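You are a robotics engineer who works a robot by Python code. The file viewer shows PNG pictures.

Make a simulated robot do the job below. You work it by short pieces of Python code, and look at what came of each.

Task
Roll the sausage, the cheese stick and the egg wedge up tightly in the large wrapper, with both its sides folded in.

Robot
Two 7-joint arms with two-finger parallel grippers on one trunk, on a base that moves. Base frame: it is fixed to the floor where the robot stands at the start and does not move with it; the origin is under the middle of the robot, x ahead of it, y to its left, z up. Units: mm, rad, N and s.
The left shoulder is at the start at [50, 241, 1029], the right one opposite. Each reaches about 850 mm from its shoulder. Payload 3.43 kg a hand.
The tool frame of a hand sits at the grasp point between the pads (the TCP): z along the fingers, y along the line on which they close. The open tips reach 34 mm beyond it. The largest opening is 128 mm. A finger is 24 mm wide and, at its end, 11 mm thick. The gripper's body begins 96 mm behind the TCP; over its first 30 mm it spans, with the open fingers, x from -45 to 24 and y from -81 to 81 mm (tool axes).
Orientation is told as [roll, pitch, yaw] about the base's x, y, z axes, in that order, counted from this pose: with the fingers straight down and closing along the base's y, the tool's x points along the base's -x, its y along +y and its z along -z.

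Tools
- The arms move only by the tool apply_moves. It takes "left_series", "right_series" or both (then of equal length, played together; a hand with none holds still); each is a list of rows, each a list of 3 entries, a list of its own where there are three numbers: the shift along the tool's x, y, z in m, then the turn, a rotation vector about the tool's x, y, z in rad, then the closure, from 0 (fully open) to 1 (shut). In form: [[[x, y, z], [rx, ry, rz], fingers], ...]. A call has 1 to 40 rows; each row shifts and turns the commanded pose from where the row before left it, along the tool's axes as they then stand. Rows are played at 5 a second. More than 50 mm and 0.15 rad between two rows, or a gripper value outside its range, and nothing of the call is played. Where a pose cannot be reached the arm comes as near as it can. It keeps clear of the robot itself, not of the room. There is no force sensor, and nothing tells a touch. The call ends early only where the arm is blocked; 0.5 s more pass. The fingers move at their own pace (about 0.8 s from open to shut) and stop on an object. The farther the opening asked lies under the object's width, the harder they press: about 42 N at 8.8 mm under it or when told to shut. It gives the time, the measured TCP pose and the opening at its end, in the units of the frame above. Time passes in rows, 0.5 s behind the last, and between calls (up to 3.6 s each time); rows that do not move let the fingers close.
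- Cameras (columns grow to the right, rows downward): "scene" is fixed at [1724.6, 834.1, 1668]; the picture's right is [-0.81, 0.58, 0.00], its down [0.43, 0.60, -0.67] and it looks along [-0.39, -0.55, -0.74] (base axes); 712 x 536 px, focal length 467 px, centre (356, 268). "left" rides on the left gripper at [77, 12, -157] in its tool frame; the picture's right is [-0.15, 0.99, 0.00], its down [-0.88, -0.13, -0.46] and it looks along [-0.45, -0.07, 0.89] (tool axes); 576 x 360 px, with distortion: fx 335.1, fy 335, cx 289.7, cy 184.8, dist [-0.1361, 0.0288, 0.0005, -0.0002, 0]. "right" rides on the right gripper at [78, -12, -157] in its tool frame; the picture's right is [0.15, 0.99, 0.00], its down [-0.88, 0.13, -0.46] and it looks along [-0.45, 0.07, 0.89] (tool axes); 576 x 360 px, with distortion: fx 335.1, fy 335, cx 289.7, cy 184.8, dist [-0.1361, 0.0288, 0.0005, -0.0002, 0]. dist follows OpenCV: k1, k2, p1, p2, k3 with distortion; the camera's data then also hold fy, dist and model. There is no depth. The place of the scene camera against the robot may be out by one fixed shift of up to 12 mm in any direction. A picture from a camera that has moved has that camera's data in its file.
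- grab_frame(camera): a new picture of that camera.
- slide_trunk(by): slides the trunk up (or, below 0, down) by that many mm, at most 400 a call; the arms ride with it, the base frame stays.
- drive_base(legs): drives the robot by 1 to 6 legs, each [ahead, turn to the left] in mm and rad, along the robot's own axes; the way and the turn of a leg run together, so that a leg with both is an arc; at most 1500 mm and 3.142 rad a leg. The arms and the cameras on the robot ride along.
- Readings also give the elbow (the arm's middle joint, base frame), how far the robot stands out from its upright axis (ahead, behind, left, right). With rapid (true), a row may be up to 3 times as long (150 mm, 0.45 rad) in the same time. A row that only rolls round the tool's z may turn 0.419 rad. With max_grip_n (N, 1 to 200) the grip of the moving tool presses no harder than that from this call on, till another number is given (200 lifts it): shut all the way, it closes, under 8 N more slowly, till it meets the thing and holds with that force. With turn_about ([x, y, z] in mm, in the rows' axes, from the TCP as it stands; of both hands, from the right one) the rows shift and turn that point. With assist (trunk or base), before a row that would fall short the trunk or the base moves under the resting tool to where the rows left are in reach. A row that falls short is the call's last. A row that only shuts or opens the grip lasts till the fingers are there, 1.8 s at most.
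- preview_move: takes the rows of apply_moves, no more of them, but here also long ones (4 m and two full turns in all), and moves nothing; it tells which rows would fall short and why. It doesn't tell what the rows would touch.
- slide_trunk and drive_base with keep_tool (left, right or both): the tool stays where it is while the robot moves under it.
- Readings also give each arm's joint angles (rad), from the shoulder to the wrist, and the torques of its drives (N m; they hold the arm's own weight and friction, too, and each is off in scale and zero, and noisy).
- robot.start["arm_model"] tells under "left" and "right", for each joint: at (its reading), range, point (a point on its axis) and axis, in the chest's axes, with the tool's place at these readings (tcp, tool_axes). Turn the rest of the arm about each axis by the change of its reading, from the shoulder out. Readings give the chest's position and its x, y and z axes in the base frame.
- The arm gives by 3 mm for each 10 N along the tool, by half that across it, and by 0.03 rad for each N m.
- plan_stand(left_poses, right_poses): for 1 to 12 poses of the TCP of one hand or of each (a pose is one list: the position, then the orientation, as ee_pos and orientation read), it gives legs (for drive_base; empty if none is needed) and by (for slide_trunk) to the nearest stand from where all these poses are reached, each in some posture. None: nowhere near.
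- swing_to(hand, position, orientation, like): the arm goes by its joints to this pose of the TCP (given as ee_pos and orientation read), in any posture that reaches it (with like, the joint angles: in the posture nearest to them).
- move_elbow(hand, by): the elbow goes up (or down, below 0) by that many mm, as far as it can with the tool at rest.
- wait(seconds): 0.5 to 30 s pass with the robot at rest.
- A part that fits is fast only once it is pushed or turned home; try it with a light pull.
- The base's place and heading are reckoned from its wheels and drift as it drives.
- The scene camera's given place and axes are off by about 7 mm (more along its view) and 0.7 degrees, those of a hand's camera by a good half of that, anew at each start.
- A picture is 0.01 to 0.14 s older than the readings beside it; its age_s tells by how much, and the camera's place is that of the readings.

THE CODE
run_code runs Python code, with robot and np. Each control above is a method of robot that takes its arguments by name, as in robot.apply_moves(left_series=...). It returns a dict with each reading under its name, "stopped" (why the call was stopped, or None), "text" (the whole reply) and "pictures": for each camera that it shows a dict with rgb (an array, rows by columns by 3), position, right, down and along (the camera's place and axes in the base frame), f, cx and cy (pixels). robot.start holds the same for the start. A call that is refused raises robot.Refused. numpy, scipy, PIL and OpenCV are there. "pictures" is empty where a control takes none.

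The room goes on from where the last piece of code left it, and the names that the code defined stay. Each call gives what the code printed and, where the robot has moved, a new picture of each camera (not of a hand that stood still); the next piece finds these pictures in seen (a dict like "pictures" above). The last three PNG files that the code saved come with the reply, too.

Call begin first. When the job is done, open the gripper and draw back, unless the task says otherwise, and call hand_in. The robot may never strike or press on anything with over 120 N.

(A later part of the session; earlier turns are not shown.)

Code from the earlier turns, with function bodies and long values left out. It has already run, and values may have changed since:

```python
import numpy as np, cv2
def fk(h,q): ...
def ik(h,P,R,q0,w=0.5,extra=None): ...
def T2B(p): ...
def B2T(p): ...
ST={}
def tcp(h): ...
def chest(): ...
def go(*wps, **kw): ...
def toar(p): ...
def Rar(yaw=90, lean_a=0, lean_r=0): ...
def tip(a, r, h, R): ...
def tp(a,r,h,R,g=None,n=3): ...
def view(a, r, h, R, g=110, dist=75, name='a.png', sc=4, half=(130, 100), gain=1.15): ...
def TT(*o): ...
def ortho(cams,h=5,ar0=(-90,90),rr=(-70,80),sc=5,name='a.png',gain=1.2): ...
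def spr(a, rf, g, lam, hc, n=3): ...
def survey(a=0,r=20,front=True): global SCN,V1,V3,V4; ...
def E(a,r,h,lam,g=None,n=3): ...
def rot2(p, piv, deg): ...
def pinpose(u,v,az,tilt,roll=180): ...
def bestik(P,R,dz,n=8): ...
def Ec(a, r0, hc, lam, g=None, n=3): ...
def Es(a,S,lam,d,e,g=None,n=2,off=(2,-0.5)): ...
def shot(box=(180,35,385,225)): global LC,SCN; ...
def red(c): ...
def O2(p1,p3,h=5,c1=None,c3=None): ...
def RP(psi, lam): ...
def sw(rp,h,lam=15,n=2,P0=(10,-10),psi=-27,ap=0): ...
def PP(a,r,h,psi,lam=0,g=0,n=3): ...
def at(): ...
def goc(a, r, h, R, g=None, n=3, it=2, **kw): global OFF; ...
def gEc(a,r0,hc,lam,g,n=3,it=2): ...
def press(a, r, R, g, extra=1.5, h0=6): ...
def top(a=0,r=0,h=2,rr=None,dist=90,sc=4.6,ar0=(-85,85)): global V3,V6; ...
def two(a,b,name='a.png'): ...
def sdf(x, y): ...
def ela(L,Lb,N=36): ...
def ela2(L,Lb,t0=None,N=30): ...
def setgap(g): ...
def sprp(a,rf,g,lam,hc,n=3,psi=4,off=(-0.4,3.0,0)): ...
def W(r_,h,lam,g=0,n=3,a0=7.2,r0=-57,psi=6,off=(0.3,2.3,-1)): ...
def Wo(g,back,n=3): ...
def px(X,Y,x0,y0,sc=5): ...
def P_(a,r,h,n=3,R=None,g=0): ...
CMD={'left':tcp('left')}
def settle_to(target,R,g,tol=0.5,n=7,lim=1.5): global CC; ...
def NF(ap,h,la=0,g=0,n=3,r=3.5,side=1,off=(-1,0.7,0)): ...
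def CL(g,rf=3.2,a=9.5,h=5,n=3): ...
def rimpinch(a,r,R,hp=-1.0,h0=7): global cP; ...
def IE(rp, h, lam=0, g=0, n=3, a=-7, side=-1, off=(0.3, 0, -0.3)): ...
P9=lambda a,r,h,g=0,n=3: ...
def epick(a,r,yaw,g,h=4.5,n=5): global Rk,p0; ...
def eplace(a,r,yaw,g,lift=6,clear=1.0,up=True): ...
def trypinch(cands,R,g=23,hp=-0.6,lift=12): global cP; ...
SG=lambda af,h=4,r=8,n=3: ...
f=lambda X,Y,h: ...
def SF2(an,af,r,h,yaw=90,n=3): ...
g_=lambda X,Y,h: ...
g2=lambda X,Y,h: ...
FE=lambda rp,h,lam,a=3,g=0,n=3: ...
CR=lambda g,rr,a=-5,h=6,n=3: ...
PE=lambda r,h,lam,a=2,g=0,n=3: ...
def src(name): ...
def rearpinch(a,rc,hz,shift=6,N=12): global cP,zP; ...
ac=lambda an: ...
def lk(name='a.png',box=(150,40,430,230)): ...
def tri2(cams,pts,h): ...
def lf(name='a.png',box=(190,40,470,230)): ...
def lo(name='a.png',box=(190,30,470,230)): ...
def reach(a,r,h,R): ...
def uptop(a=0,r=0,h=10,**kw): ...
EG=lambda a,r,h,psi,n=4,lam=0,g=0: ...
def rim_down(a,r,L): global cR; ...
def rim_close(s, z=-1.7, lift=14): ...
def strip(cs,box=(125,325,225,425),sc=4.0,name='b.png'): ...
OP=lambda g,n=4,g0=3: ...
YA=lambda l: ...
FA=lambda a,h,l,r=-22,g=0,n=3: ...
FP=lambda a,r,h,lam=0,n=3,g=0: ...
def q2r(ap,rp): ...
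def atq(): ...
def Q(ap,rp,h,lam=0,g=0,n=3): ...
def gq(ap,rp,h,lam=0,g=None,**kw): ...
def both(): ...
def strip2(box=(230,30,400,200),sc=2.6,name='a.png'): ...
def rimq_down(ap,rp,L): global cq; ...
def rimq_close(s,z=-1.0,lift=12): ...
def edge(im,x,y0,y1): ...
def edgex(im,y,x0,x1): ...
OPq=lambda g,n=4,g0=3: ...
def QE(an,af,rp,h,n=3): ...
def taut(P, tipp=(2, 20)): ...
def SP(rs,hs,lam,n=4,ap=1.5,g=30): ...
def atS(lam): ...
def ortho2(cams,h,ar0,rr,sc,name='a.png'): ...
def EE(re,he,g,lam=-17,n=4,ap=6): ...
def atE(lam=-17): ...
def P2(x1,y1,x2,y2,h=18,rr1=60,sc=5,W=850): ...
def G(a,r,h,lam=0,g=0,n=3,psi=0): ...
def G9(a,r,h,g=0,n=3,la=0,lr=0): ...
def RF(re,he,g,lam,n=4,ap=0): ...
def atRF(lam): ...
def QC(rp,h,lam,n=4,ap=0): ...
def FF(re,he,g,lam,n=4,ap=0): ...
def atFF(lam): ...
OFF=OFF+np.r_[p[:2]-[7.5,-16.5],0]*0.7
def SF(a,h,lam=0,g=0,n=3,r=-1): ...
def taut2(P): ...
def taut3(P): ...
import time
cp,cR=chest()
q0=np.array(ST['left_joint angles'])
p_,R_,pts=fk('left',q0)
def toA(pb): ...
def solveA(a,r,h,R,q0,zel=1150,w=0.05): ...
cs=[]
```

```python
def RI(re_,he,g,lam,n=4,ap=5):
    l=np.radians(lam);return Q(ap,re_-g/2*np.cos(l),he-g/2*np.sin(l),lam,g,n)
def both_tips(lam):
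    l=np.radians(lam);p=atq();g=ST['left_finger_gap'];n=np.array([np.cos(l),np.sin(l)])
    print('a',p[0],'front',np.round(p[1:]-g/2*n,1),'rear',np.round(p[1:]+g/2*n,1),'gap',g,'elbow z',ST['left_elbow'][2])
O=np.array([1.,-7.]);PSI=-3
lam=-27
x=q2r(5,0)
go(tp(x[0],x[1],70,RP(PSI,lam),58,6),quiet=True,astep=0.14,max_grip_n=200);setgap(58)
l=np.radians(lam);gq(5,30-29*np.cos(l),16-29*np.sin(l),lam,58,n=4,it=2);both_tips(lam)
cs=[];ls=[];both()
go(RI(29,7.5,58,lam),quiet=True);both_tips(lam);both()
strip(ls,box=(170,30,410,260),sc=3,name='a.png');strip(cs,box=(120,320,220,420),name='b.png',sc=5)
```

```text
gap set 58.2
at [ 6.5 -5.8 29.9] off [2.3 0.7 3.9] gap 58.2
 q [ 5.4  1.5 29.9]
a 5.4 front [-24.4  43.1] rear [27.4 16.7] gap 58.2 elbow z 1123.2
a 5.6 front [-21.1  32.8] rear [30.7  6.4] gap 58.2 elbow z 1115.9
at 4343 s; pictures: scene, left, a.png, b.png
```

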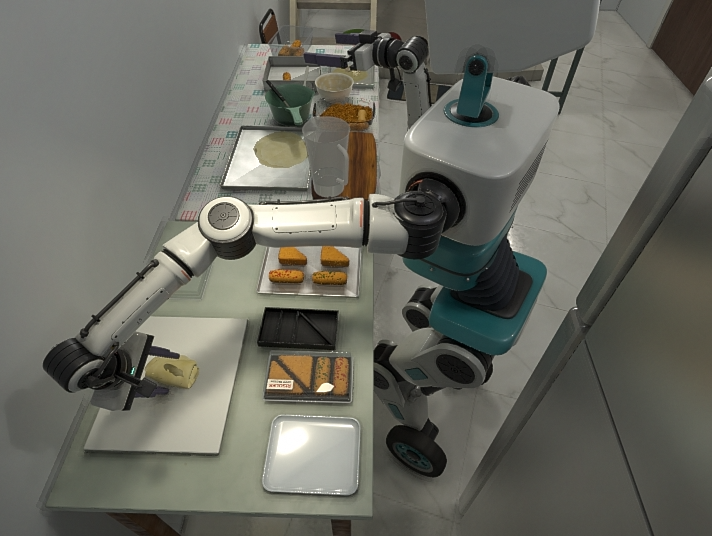

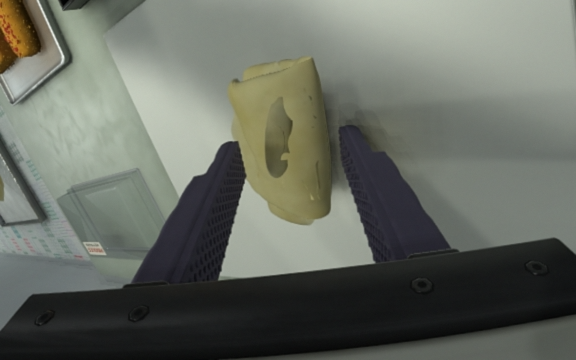

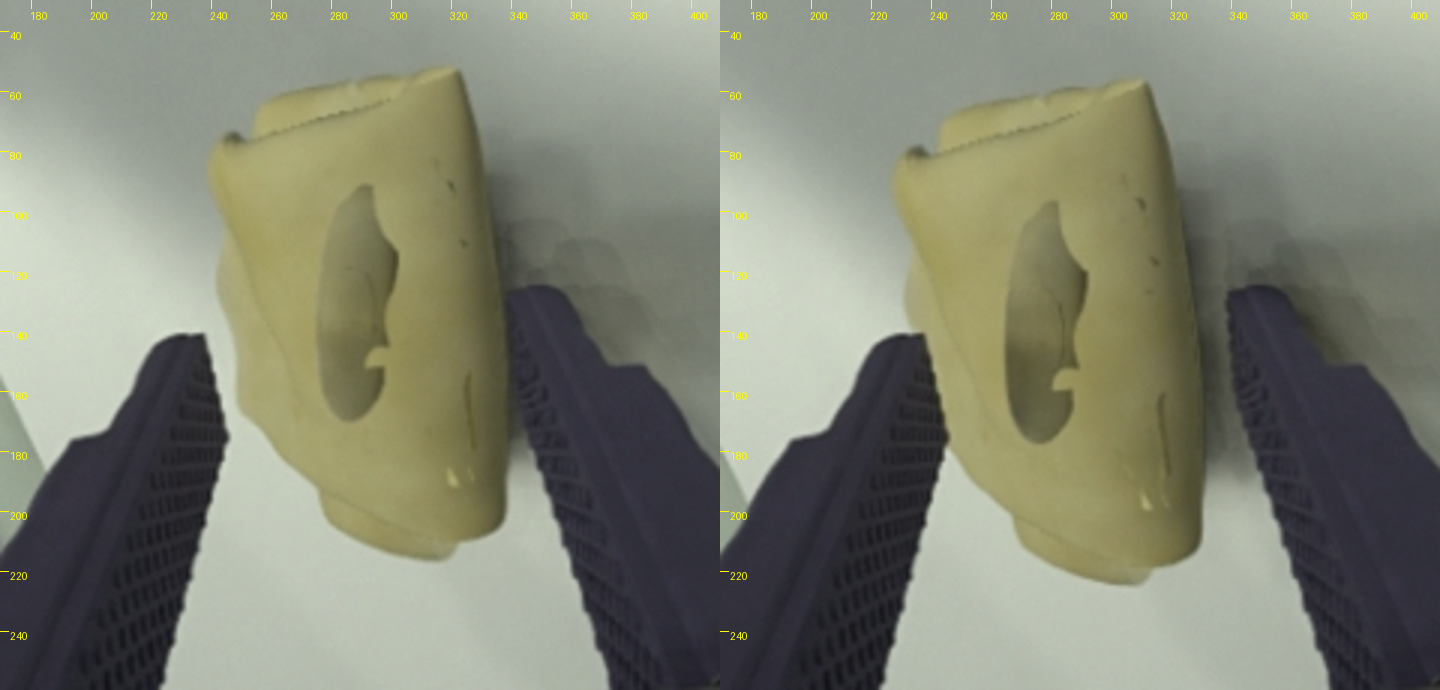

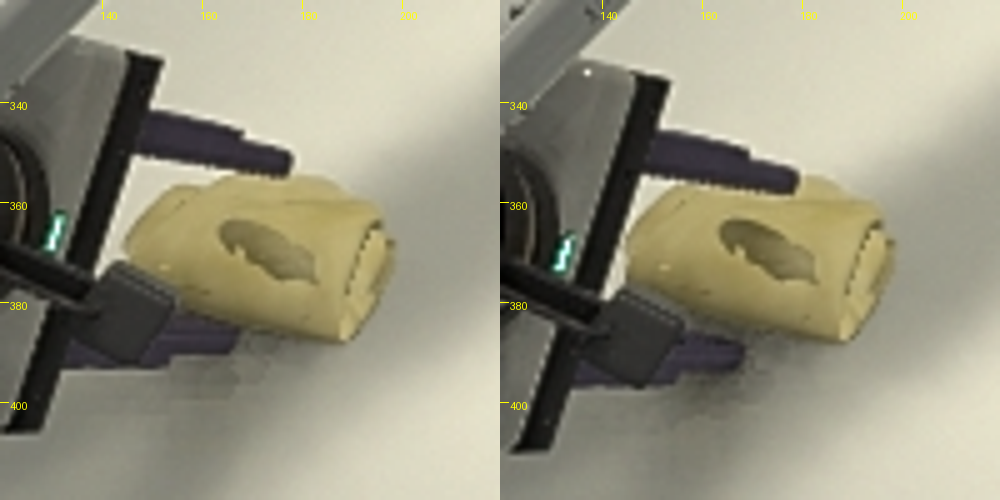

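```python
OFF=OFF+np.array([0.5,1.0,-0.7])
cs=[];ls=[]
go(RI(22,6.5,48,-27,4),quiet=True,max_grip_n=10);both_tips(-27);both()
go(RI(17.5,5.5,42,-22,4),quiet=True,max_grip_n=10);both_tips(-22);both()
go(RI(14.5,4.5,37.5,-17,4),quiet=True,max_grip_n=10);both_tips(-17);both()
strip(ls,box=(190,30,390,260),sc=2.8,name='a.png');strip(cs,box=(120,320,220,420),name='b.png',sc=5)
```

```text
a 3.2 front [-20.9  28.6] rear [22.7  6.4] gap 48.9 elbow z 1116.2
a 5.1 front [-21.5  20. ] rear [15.5  5. ] gap 40.0 elbow z 1120.5
a 5.1 front [-22.1  15.3] rear [14.5  4.1] gap 38.2 elbow z 1124.4
at 4347 s; pictures: scene, left, a.png, b.png
```

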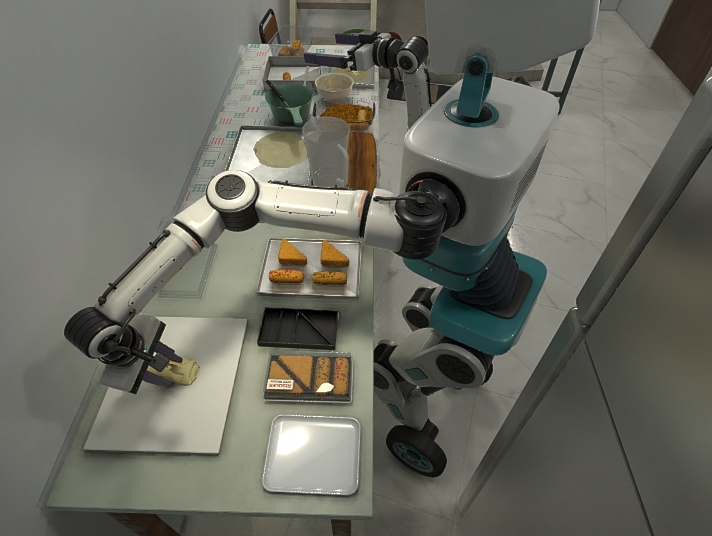

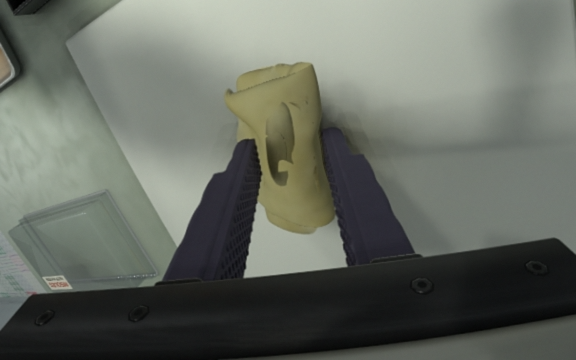

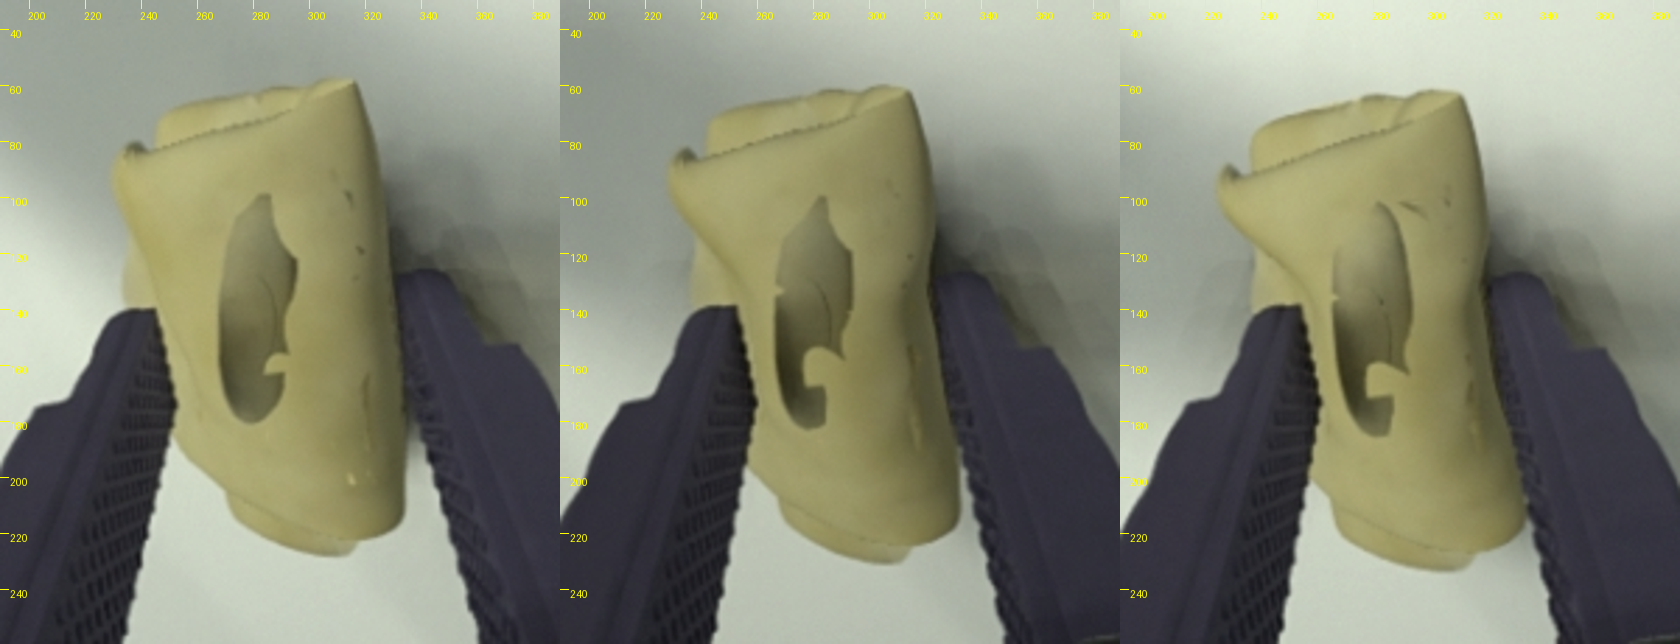

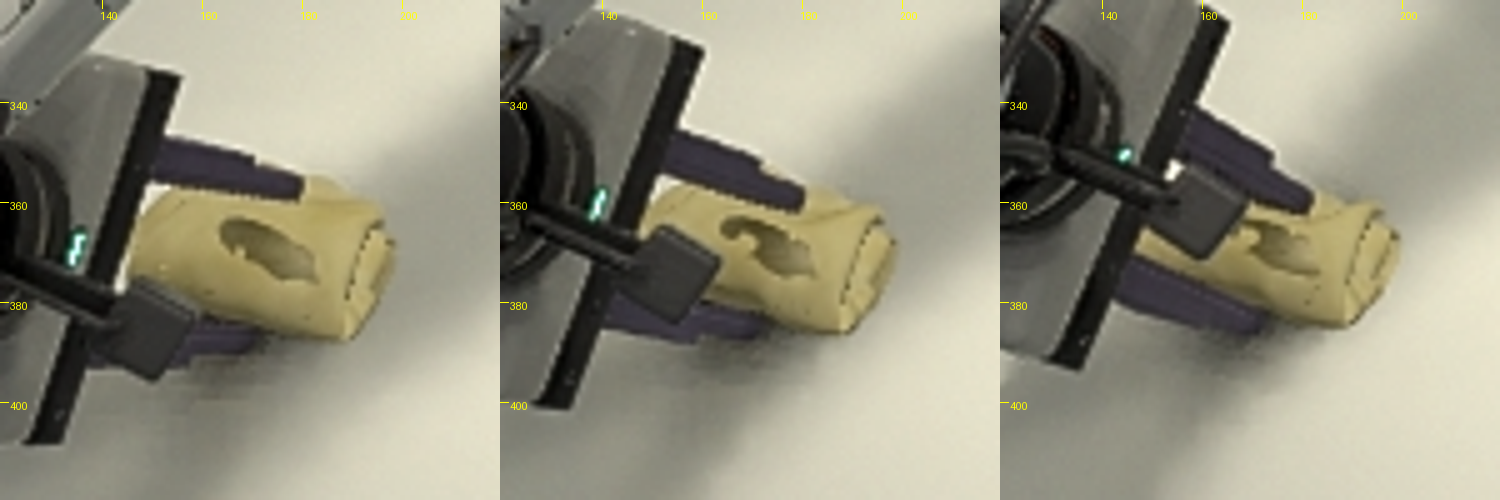

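```python
cs=[];ls=[]
go(RI(13,3.8,34.5,-9,4),quiet=True,max_grip_n=8);both_tips(-9);both()
go(RI(13,3.5,34.5,-3,4),quiet=True,max_grip_n=8);both_tips(-3);both()
go(RI(13,5,34.5,3,4),quiet=True,max_grip_n=8);both_tips(3);both()
strip(ls,box=(190,30,390,260),sc=2.8,name='a.png');strip(cs,box=(120,320,220,420),name='b.png',sc=5)
```

```text
a 3.0 front [-18.6  12.1] rear [7.4 7.9] gap 26.4 elbow z 1122.5
a 4.9 front [-23.1   5.3] rear [10.7  3.5] gap 33.8 elbow z 1116.7
a 4.4 front [-22.   5.] rear [11.8  6.8] gap 33.8 elbow z 1107.3
at 4356 s; pictures: scene, left, a.png, b.png
```

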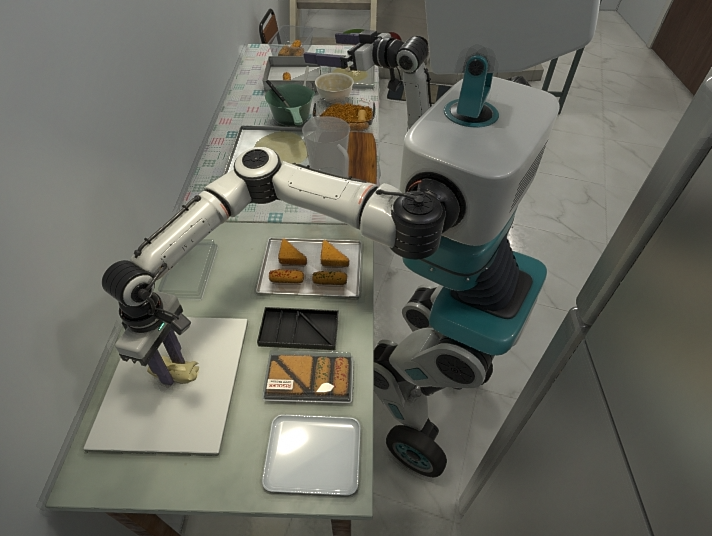

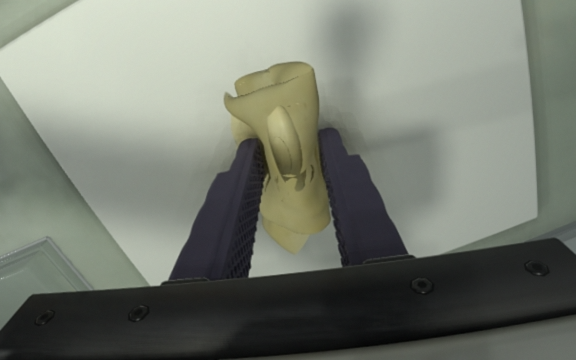

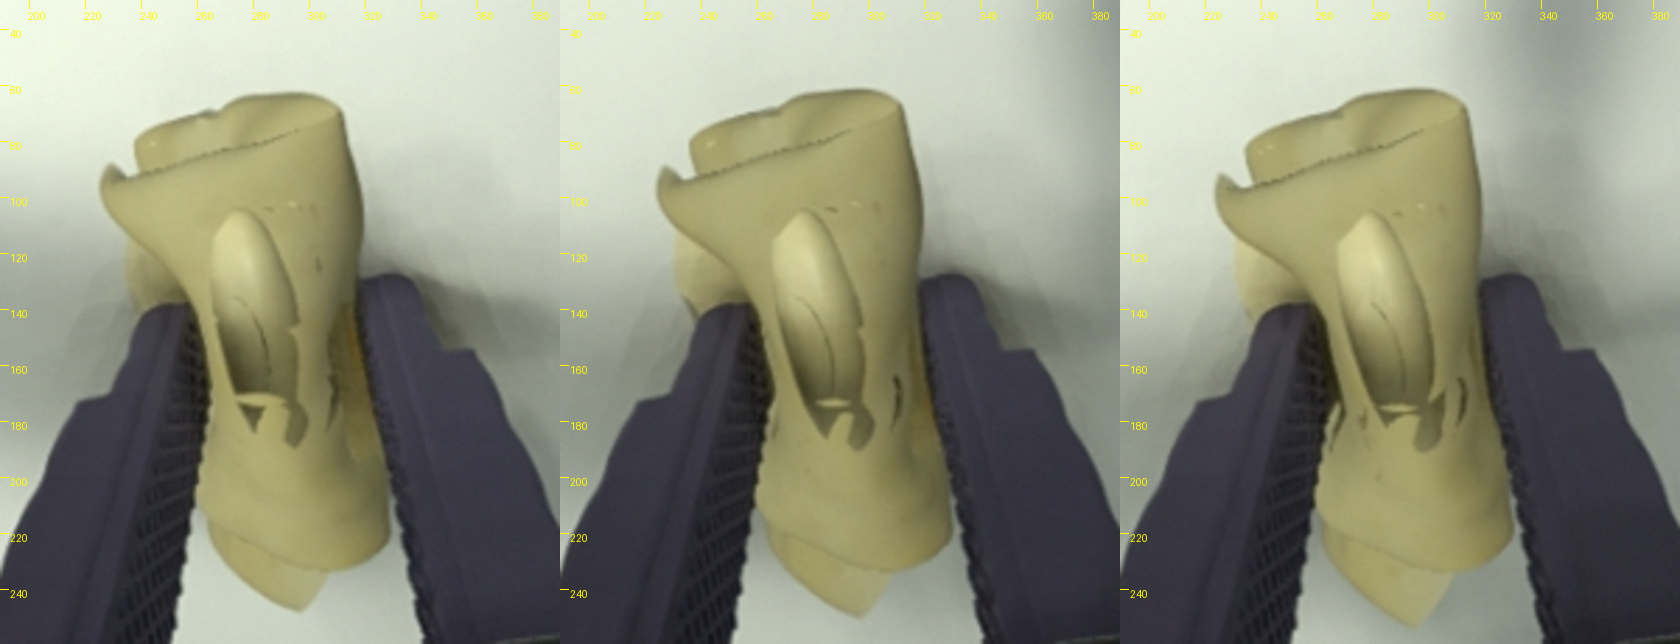

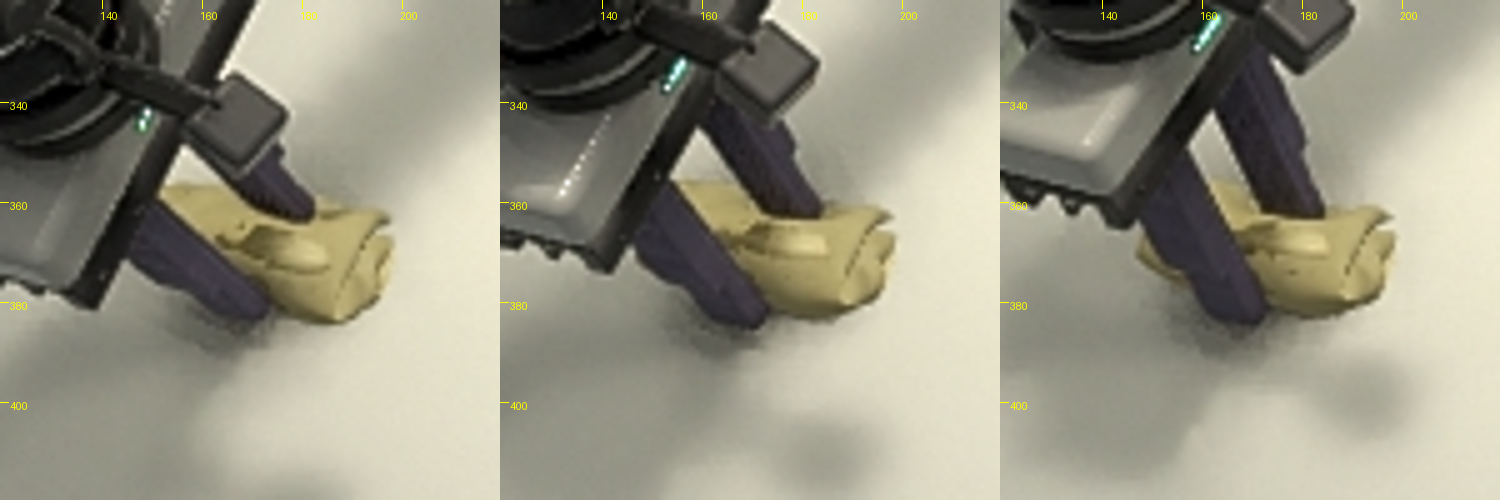

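```python
cs=[];ls=[]
p=atq();print(p,CMD['left'][0])
c0=np.array([5,13-34.5/2*np.cos(np.radians(3)),5-34.5/2*np.sin(np.radians(3))])
go(Q(5,c0[1],c0[2],3,26,1),Q(5,c0[1],c0[2],3,26,8),quiet=True,max_grip_n=4);both_tips(3);both()
go(Q(5,c0[1],c0[2]+7,3,26,4),quiet=True,max_grip_n=4);both_tips(3);both()
go(Q(5,c0[1],c0[2]+16,3,26,5),quiet=True,max_grip_n=4);both_tips(3);both()
strip(ls,box=(190,30,390,260),sc=2.8,name='a.png');strip(cs,box=(120,320,220,420),name='b.png',sc=5)
```

```text
[ 4.4 -5.1  5.9] [1742.9   221.94  828.08]
a 4.4 front [-20.1   5.1] rear [9.9 6.7] gap 30.1 elbow z 1107.3
a 4.7 front [-21.2   9.8] rear [ 8.2 11.4] gap 29.5 elbow z 1109.4
a 4.5 front [-19.3  19.1] rear [10.1 20.7] gap 29.4 elbow z 1116.6
at 4362 s; pictures: scene, left, a.png, b.png
```

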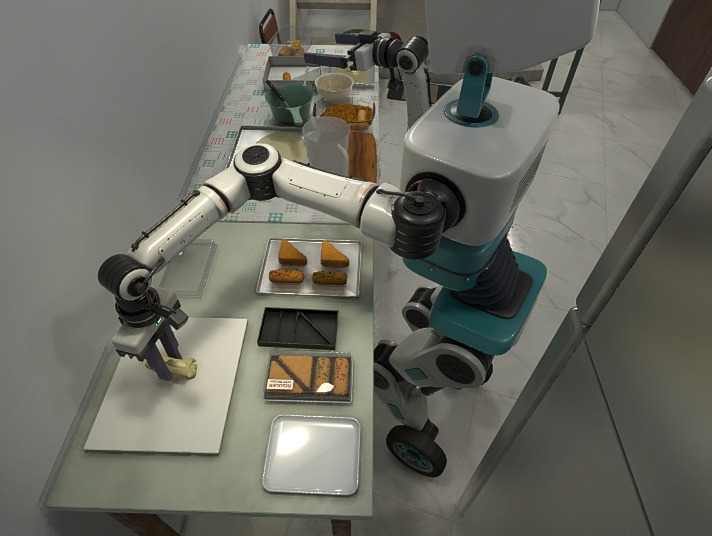

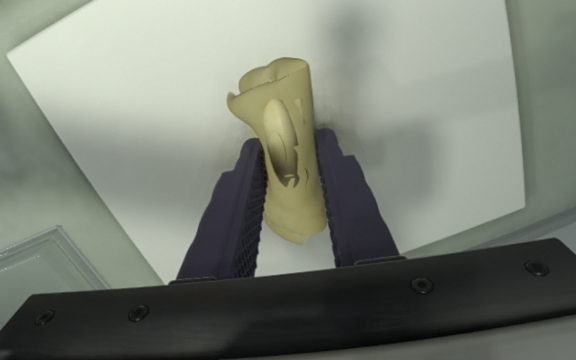

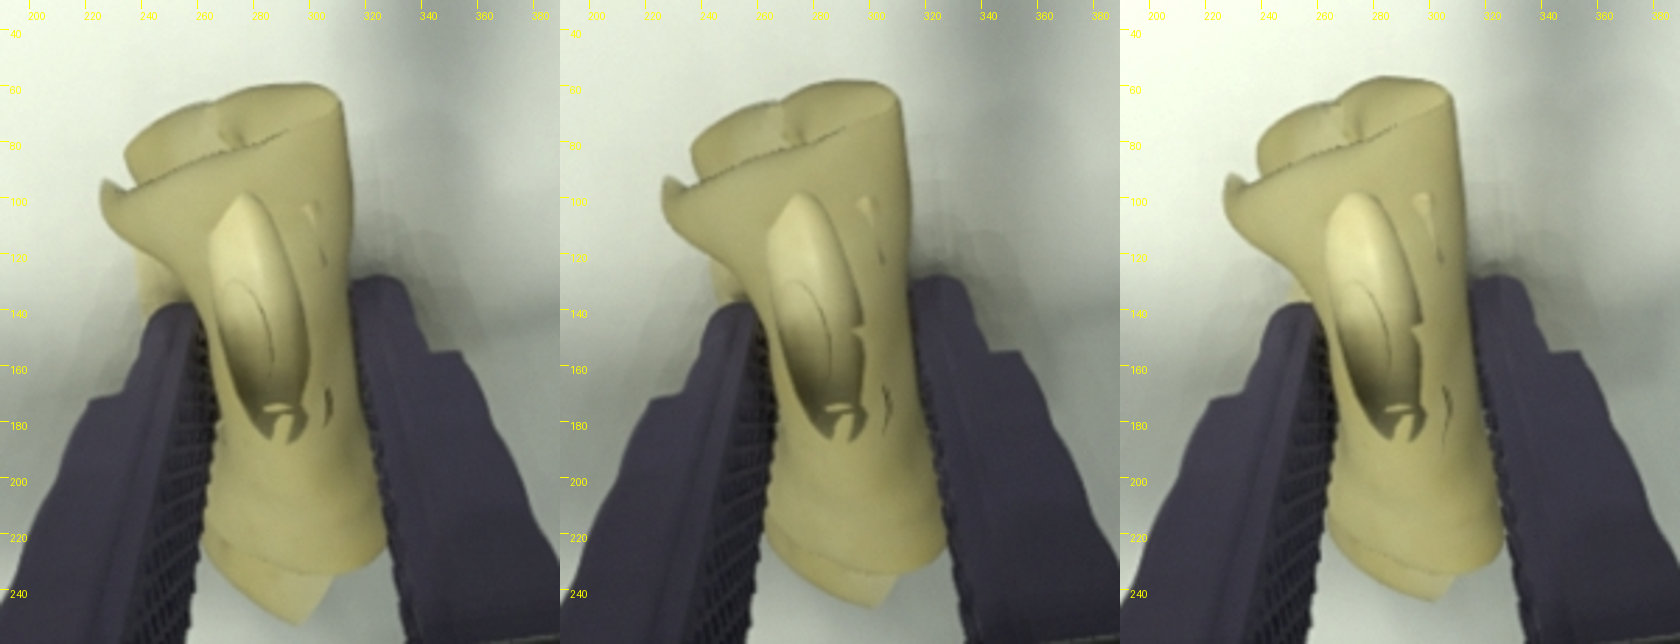

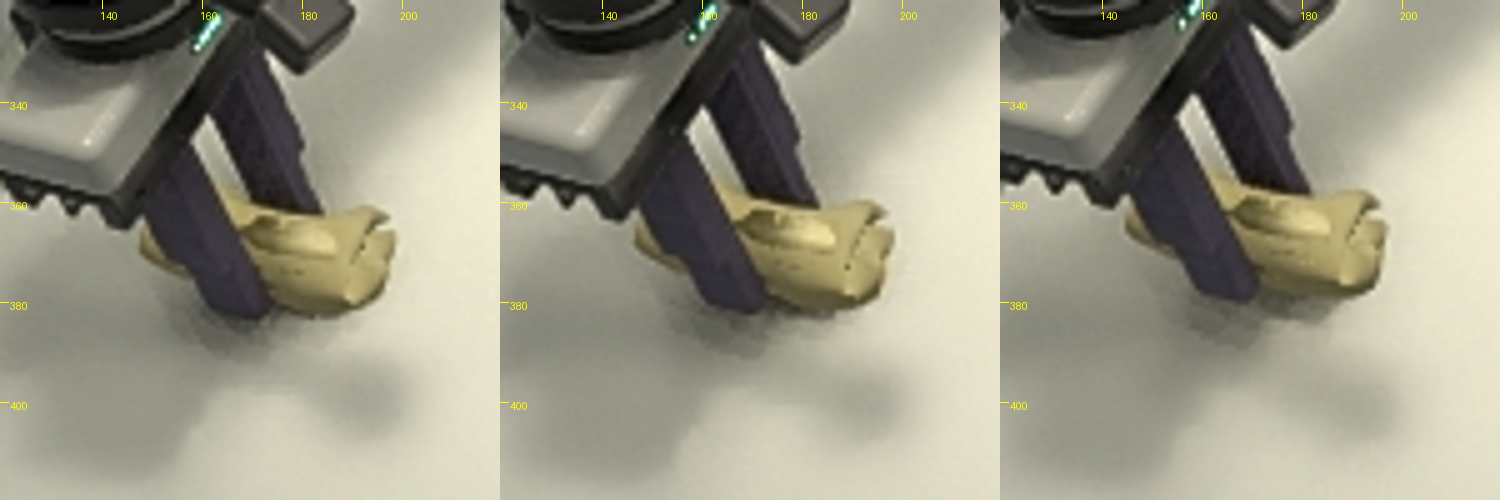

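```python
def FI(re_,he,lam,n=4,ap=5,g=29.4,gc=26):
    l=np.radians(lam);return Q(ap,re_+g/2*np.cos(l),he+g/2*np.sin(l),lam,gc,n)
cs=[];ls=[]
go(FI(-19,26,3),quiet=True,max_grip_n=4);both_tips(3);both()
go(FI(-19,25,15,5),quiet=True,max_grip_n=4);both_tips(15);both()
print(ST['left_elbow'],ST['left_joint angles'])
go(FI(-19,24,25,5),quiet=True,max_grip_n=4);both_tips(25);both()
print(ST['left_elbow'],ST['left_joint angles'])
strip(ls,box=(190,30,390,260),sc=2.8,name='a.png');strip(cs,box=(120,320,220,420),name='b.png',sc=5)
```

```text
a 5.2 front [-19.6  26.7] rear [10.  28.3] gap 29.6 elbow z 1117.2
a 5.0 front [-18.7  25.6] rear [ 9.7 33.2] gap 29.4 elbow z 1094.3
[1397.2, 125.2, 1094.3] [1.532, -0.112, 1.609, 1.578, -1.646, -1.302, -1.141]
a 5.3 front [-19.5  24.4] rear [ 5.7 36.2] gap 27.8 elbow z 1072.7
[1361.9, 116.4, 1072.7] [1.449, -0.236, 1.552, 1.632, -1.672, -1.201, -1.045]
at 4367 s; pictures: scene, left, a.png, b.png
```

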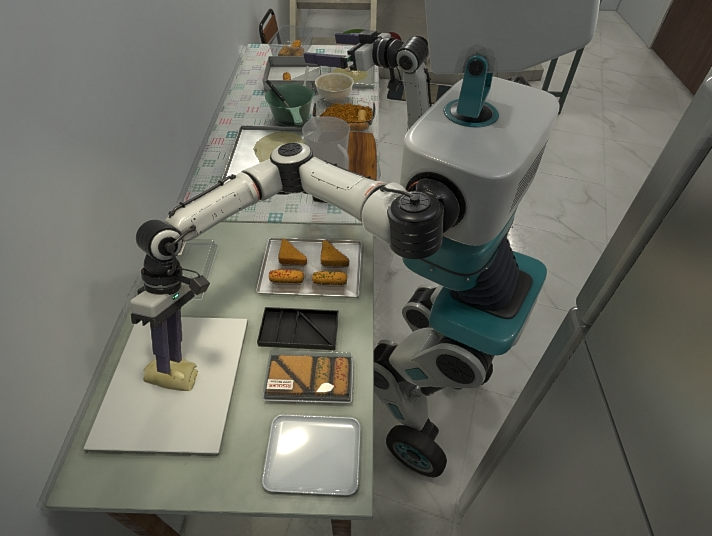

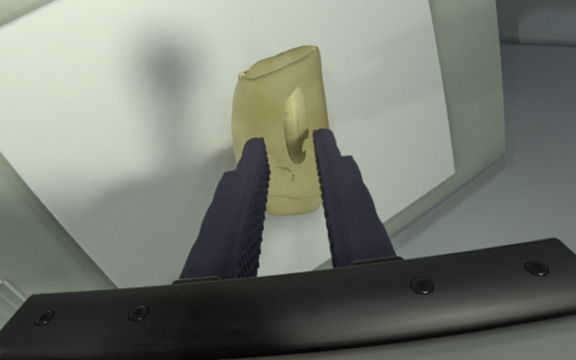

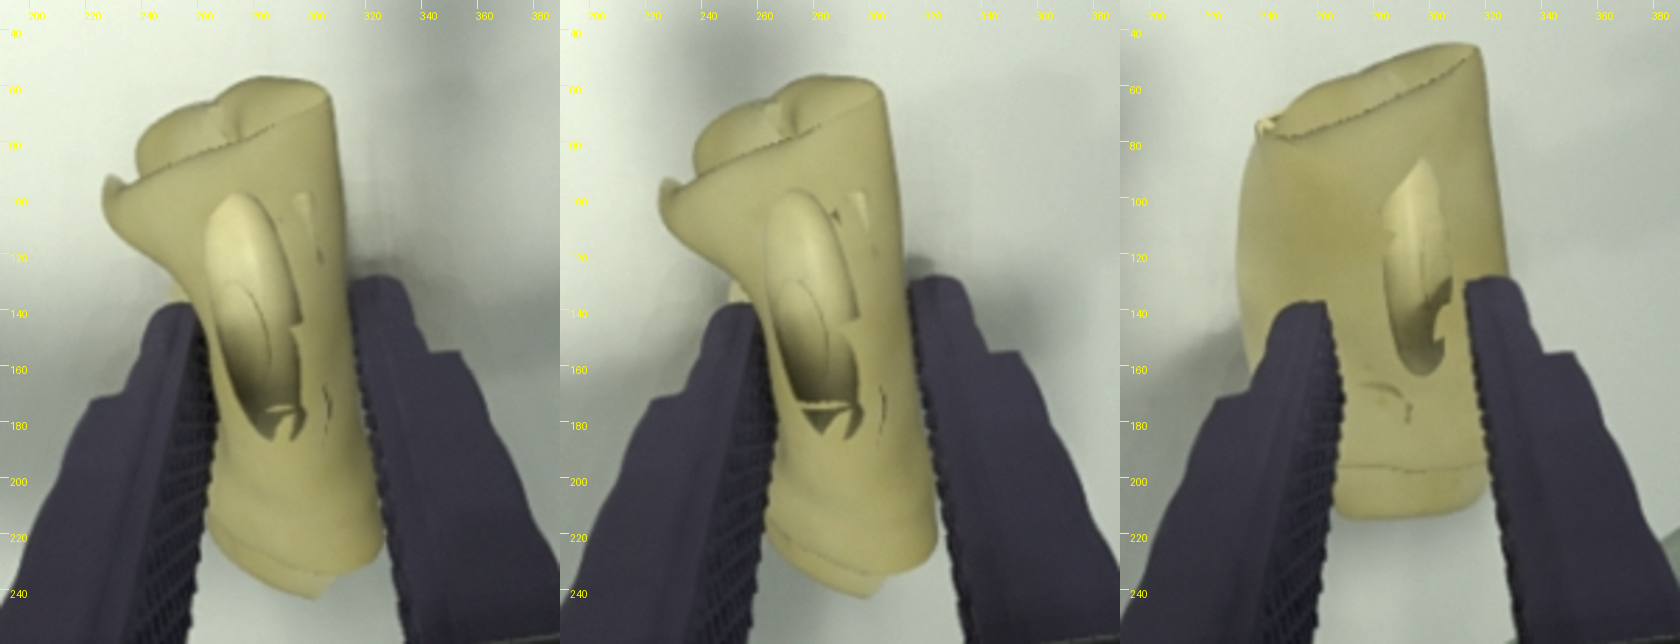

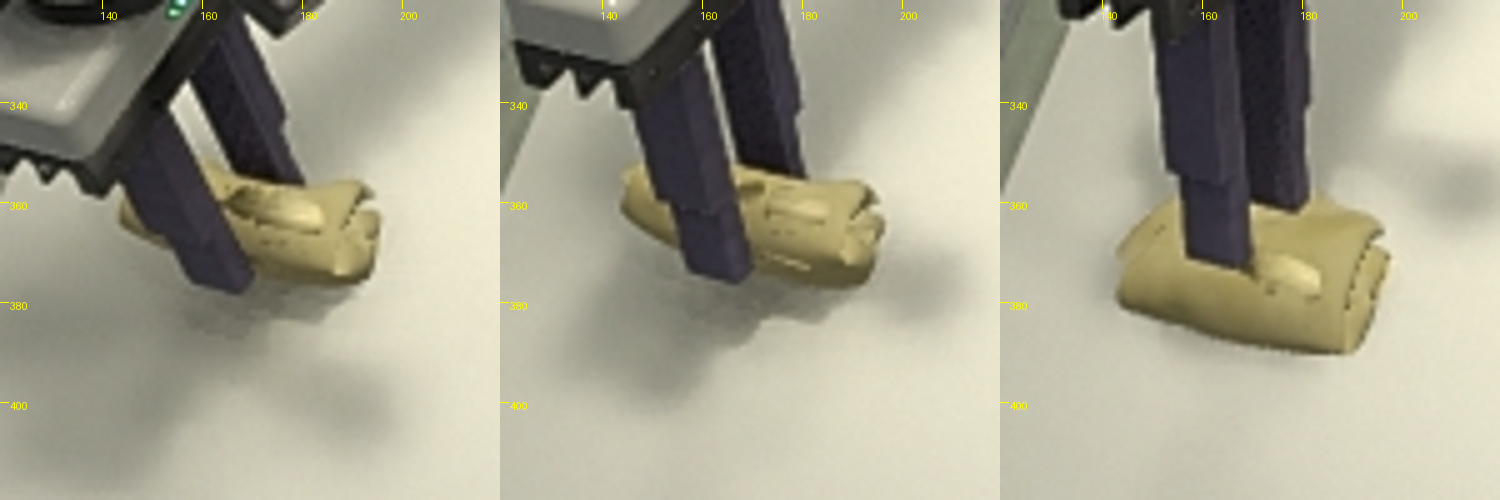

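```python
go(FI(-19,50,25,4),quiet=True,max_grip_n=200)
go(tp(4,-10,80,RP(PSI,0),60,6),quiet=True,astep=0.14)
print(ST['left_elbow'])
uptop(2,-10,h=12,rr=(-80,60),ar0=(-75,75),sc=5);print(ST['left_elbow'],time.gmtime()[3:5])
```

```text
[1457.2, 153.6, 1152.7]
[1433.7, 145.6, 1163.4] (9, 33)
at 4376 s; pictures: scene, left, a.png
```

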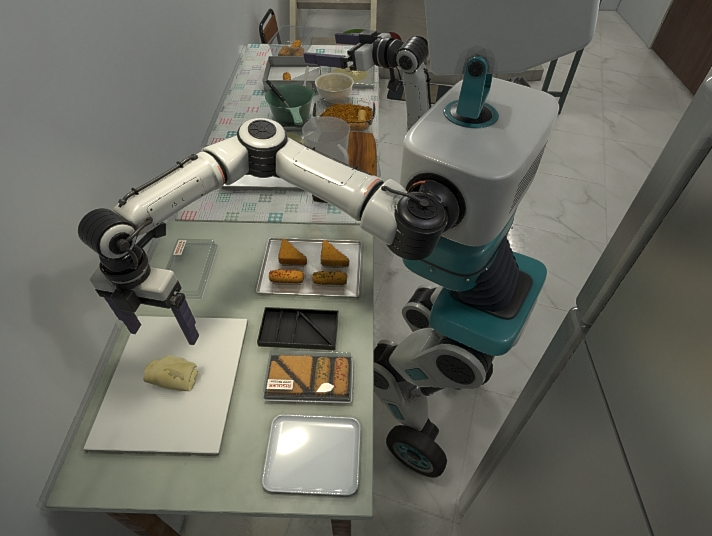

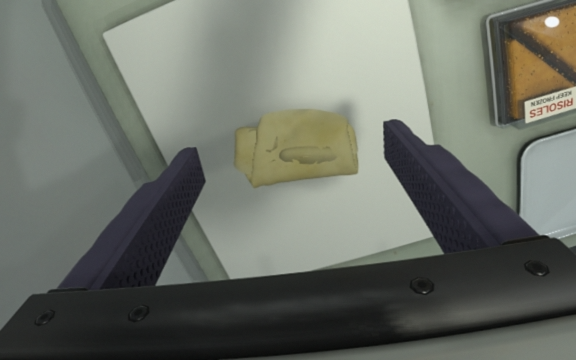

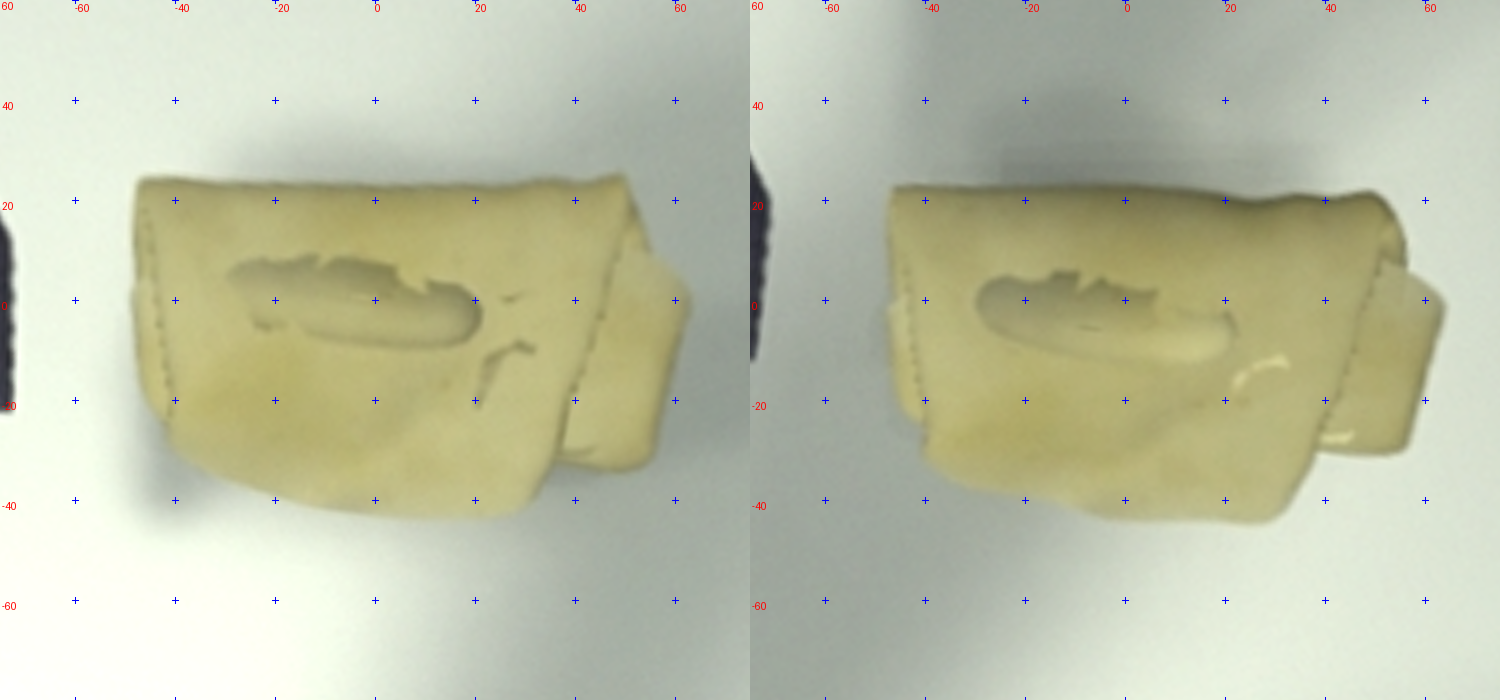

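```python
for n in ['OP','OPq','QE','QC','taut3','edge','edgex']:
    s=src(n);print(s[0]);print(s[1])
import linecache
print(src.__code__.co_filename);print(src('src')[1])
for k in [src('OPq')[0],src('QE')[0]]:
    for kk in (k,'<'+k+'>'):
        L=linecache.getlines(kk)
        if L: print('-----',kk);print(''.join(L)[:2500])
```

```text
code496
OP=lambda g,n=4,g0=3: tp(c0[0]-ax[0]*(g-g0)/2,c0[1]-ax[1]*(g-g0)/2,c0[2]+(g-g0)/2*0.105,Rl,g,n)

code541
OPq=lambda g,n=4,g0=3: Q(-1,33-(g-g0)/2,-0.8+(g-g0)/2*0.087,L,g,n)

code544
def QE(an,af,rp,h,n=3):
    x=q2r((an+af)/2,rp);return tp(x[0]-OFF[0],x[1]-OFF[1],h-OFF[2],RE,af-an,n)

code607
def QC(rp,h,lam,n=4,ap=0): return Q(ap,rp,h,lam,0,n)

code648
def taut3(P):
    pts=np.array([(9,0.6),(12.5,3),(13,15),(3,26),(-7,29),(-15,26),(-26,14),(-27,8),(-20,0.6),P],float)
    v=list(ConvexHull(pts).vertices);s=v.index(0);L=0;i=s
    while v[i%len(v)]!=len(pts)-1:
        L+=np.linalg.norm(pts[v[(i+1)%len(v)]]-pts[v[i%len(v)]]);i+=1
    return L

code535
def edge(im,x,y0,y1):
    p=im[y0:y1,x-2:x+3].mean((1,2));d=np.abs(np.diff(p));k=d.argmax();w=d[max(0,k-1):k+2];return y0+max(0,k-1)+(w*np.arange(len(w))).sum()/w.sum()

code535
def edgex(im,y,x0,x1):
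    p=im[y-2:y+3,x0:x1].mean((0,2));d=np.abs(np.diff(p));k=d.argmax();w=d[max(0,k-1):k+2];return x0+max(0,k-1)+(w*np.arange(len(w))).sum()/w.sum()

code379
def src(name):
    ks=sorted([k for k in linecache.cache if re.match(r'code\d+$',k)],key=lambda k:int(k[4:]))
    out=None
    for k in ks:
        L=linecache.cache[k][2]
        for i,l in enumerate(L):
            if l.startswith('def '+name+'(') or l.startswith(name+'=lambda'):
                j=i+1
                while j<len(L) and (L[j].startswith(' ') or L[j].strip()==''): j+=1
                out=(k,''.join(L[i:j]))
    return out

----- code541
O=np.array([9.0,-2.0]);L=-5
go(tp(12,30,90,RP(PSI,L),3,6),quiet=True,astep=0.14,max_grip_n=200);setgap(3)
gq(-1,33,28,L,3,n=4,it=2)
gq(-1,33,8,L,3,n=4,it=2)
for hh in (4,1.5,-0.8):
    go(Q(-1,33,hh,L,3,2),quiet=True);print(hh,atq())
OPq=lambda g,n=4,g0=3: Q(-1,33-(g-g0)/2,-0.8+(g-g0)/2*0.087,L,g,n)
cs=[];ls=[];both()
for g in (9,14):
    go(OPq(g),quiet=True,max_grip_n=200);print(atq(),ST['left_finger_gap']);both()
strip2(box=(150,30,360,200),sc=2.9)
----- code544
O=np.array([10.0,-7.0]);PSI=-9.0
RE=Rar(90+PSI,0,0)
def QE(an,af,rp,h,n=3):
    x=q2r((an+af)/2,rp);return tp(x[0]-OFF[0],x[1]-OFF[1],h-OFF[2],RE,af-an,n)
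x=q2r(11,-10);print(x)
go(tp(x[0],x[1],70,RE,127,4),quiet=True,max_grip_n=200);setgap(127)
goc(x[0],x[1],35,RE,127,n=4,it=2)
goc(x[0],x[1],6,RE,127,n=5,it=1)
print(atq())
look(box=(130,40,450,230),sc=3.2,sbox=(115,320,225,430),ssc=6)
at 4376 s; pictures: none, as the robot has not moved
```

```python
O=np.array([0.,0.]);PSI=0
go(tp(5,-65,95,Rar(90,0,0),20,4),quiet=True,max_grip_n=200)
go(tp(5,-65,60,RP(0,12),0,6),quiet=True,astep=0.14)
gq(5,-64,20,12,0,n=4,it=2)
cs=[];ls=[]
go(RF(-50,6,2,12,3,ap=5),quiet=True);print(atRF(12),ST['left_elbow'])
go(RF(-39,6,2,12,4,ap=5),quiet=True);print(atRF(12));both()
go(RF(-37,16,2,12,4,ap=5),quiet=True);print(atRF(12));both()
go(RF(-31,26,2,12,4,ap=5),quiet=True);print(atRF(12));both()
strip(ls,box=(230,20,450,240),sc=2.6,name='a.png');strip(cs,box=(120,320,220,420),name='b.png',sc=5)
```

```text
at [  6.1 -63.   19.3] off [2.7 1.5 3.6] gap 0.1
 q [  6.1 -63.   19.3]
[  4.4 -52.7   6.3   0.1] [1375.1, 115.9, 1112.3]
[  5.1 -39.9   6.8   0.1]
[  4.7 -38.5  15.6   0.1]
[  4.9 -32.4  27.1   0.1]
at 4386 s; pictures: scene, left, a.png, b.png
```

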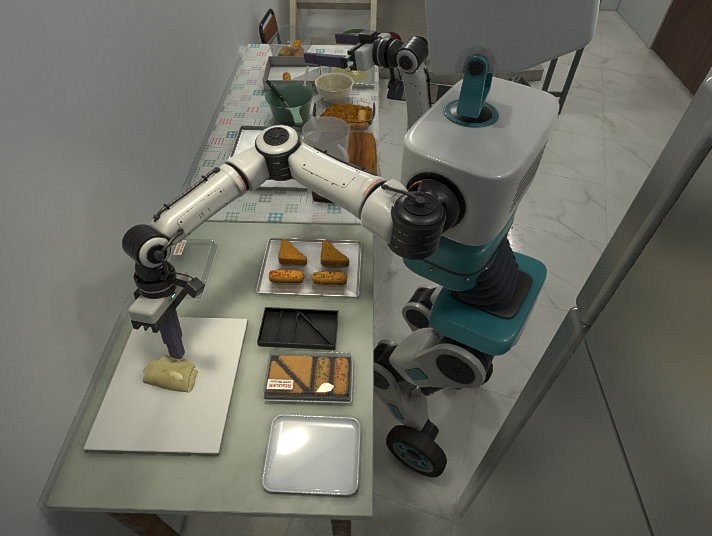

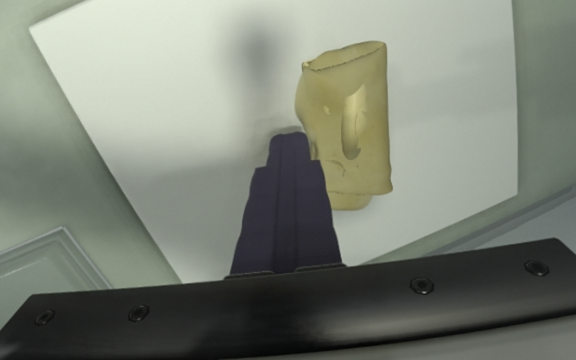

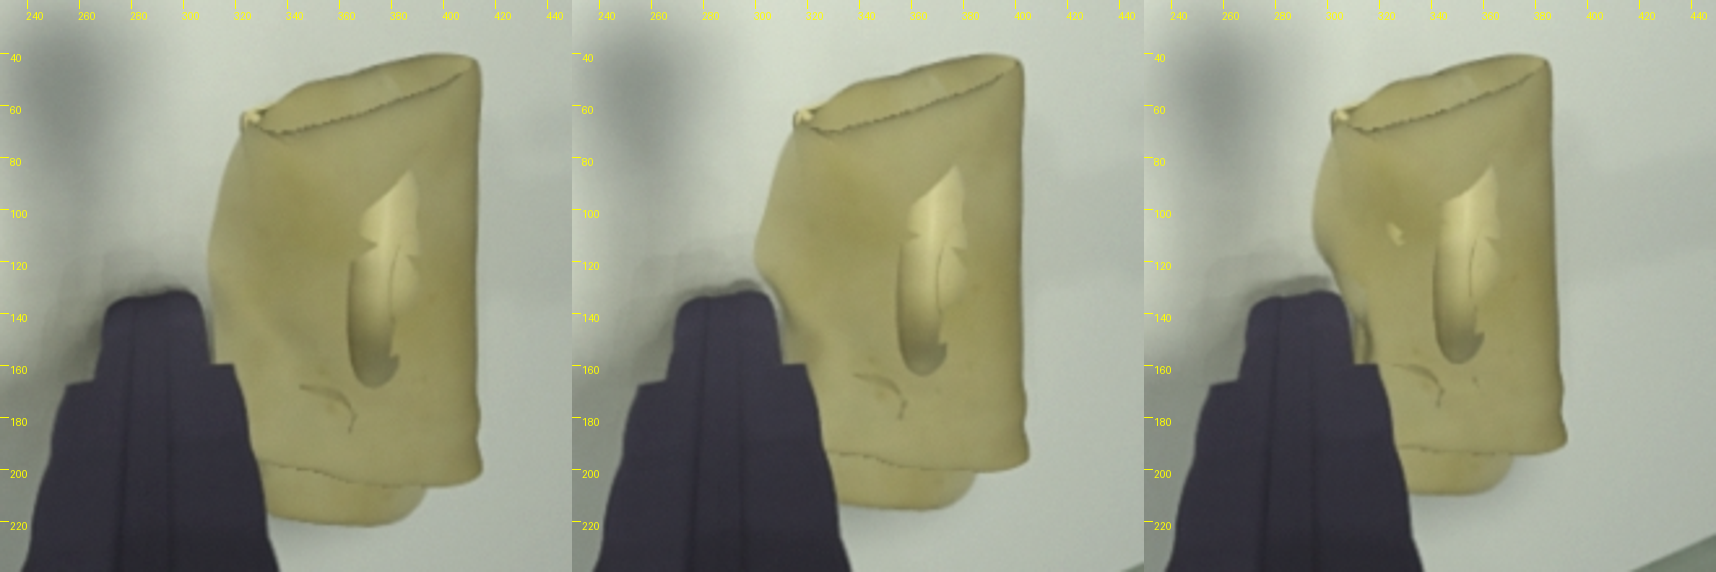

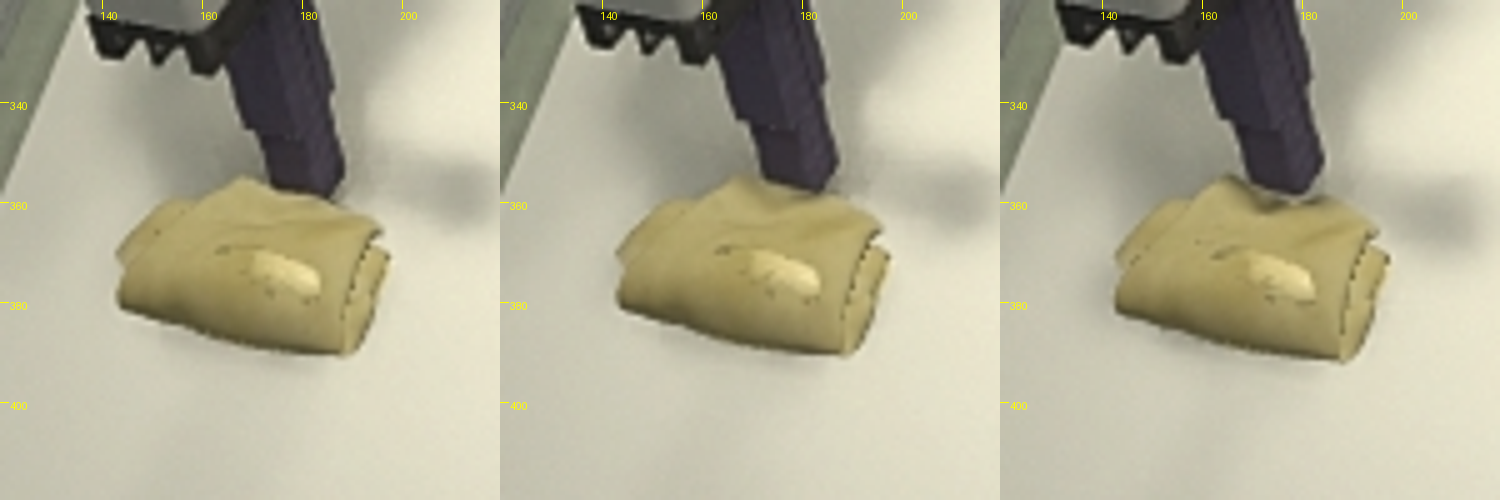

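```python
cs=[];ls=[]
go(RF(-22,33,2,12,4,ap=5),quiet=True);print(atRF(12));both()
go(RF(-8,38,2,12,4,ap=5),quiet=True);print(atRF(12));both()
go(RF(8,42,2,12,4,ap=5),quiet=True);print(atRF(12));both()
strip(ls,box=(210,20,430,240),sc=2.6,name='a.png');strip(cs,box=(120,320,220,420),name='b.png',sc=5)
```

```text
[  5.8 -22.4  32.5   0.1]
[ 5.4 -9.1 38.3  0.1]
[ 5.2  6.3 41.9  0.1]
at 4390 s; pictures: scene, left, a.png, b.png
```

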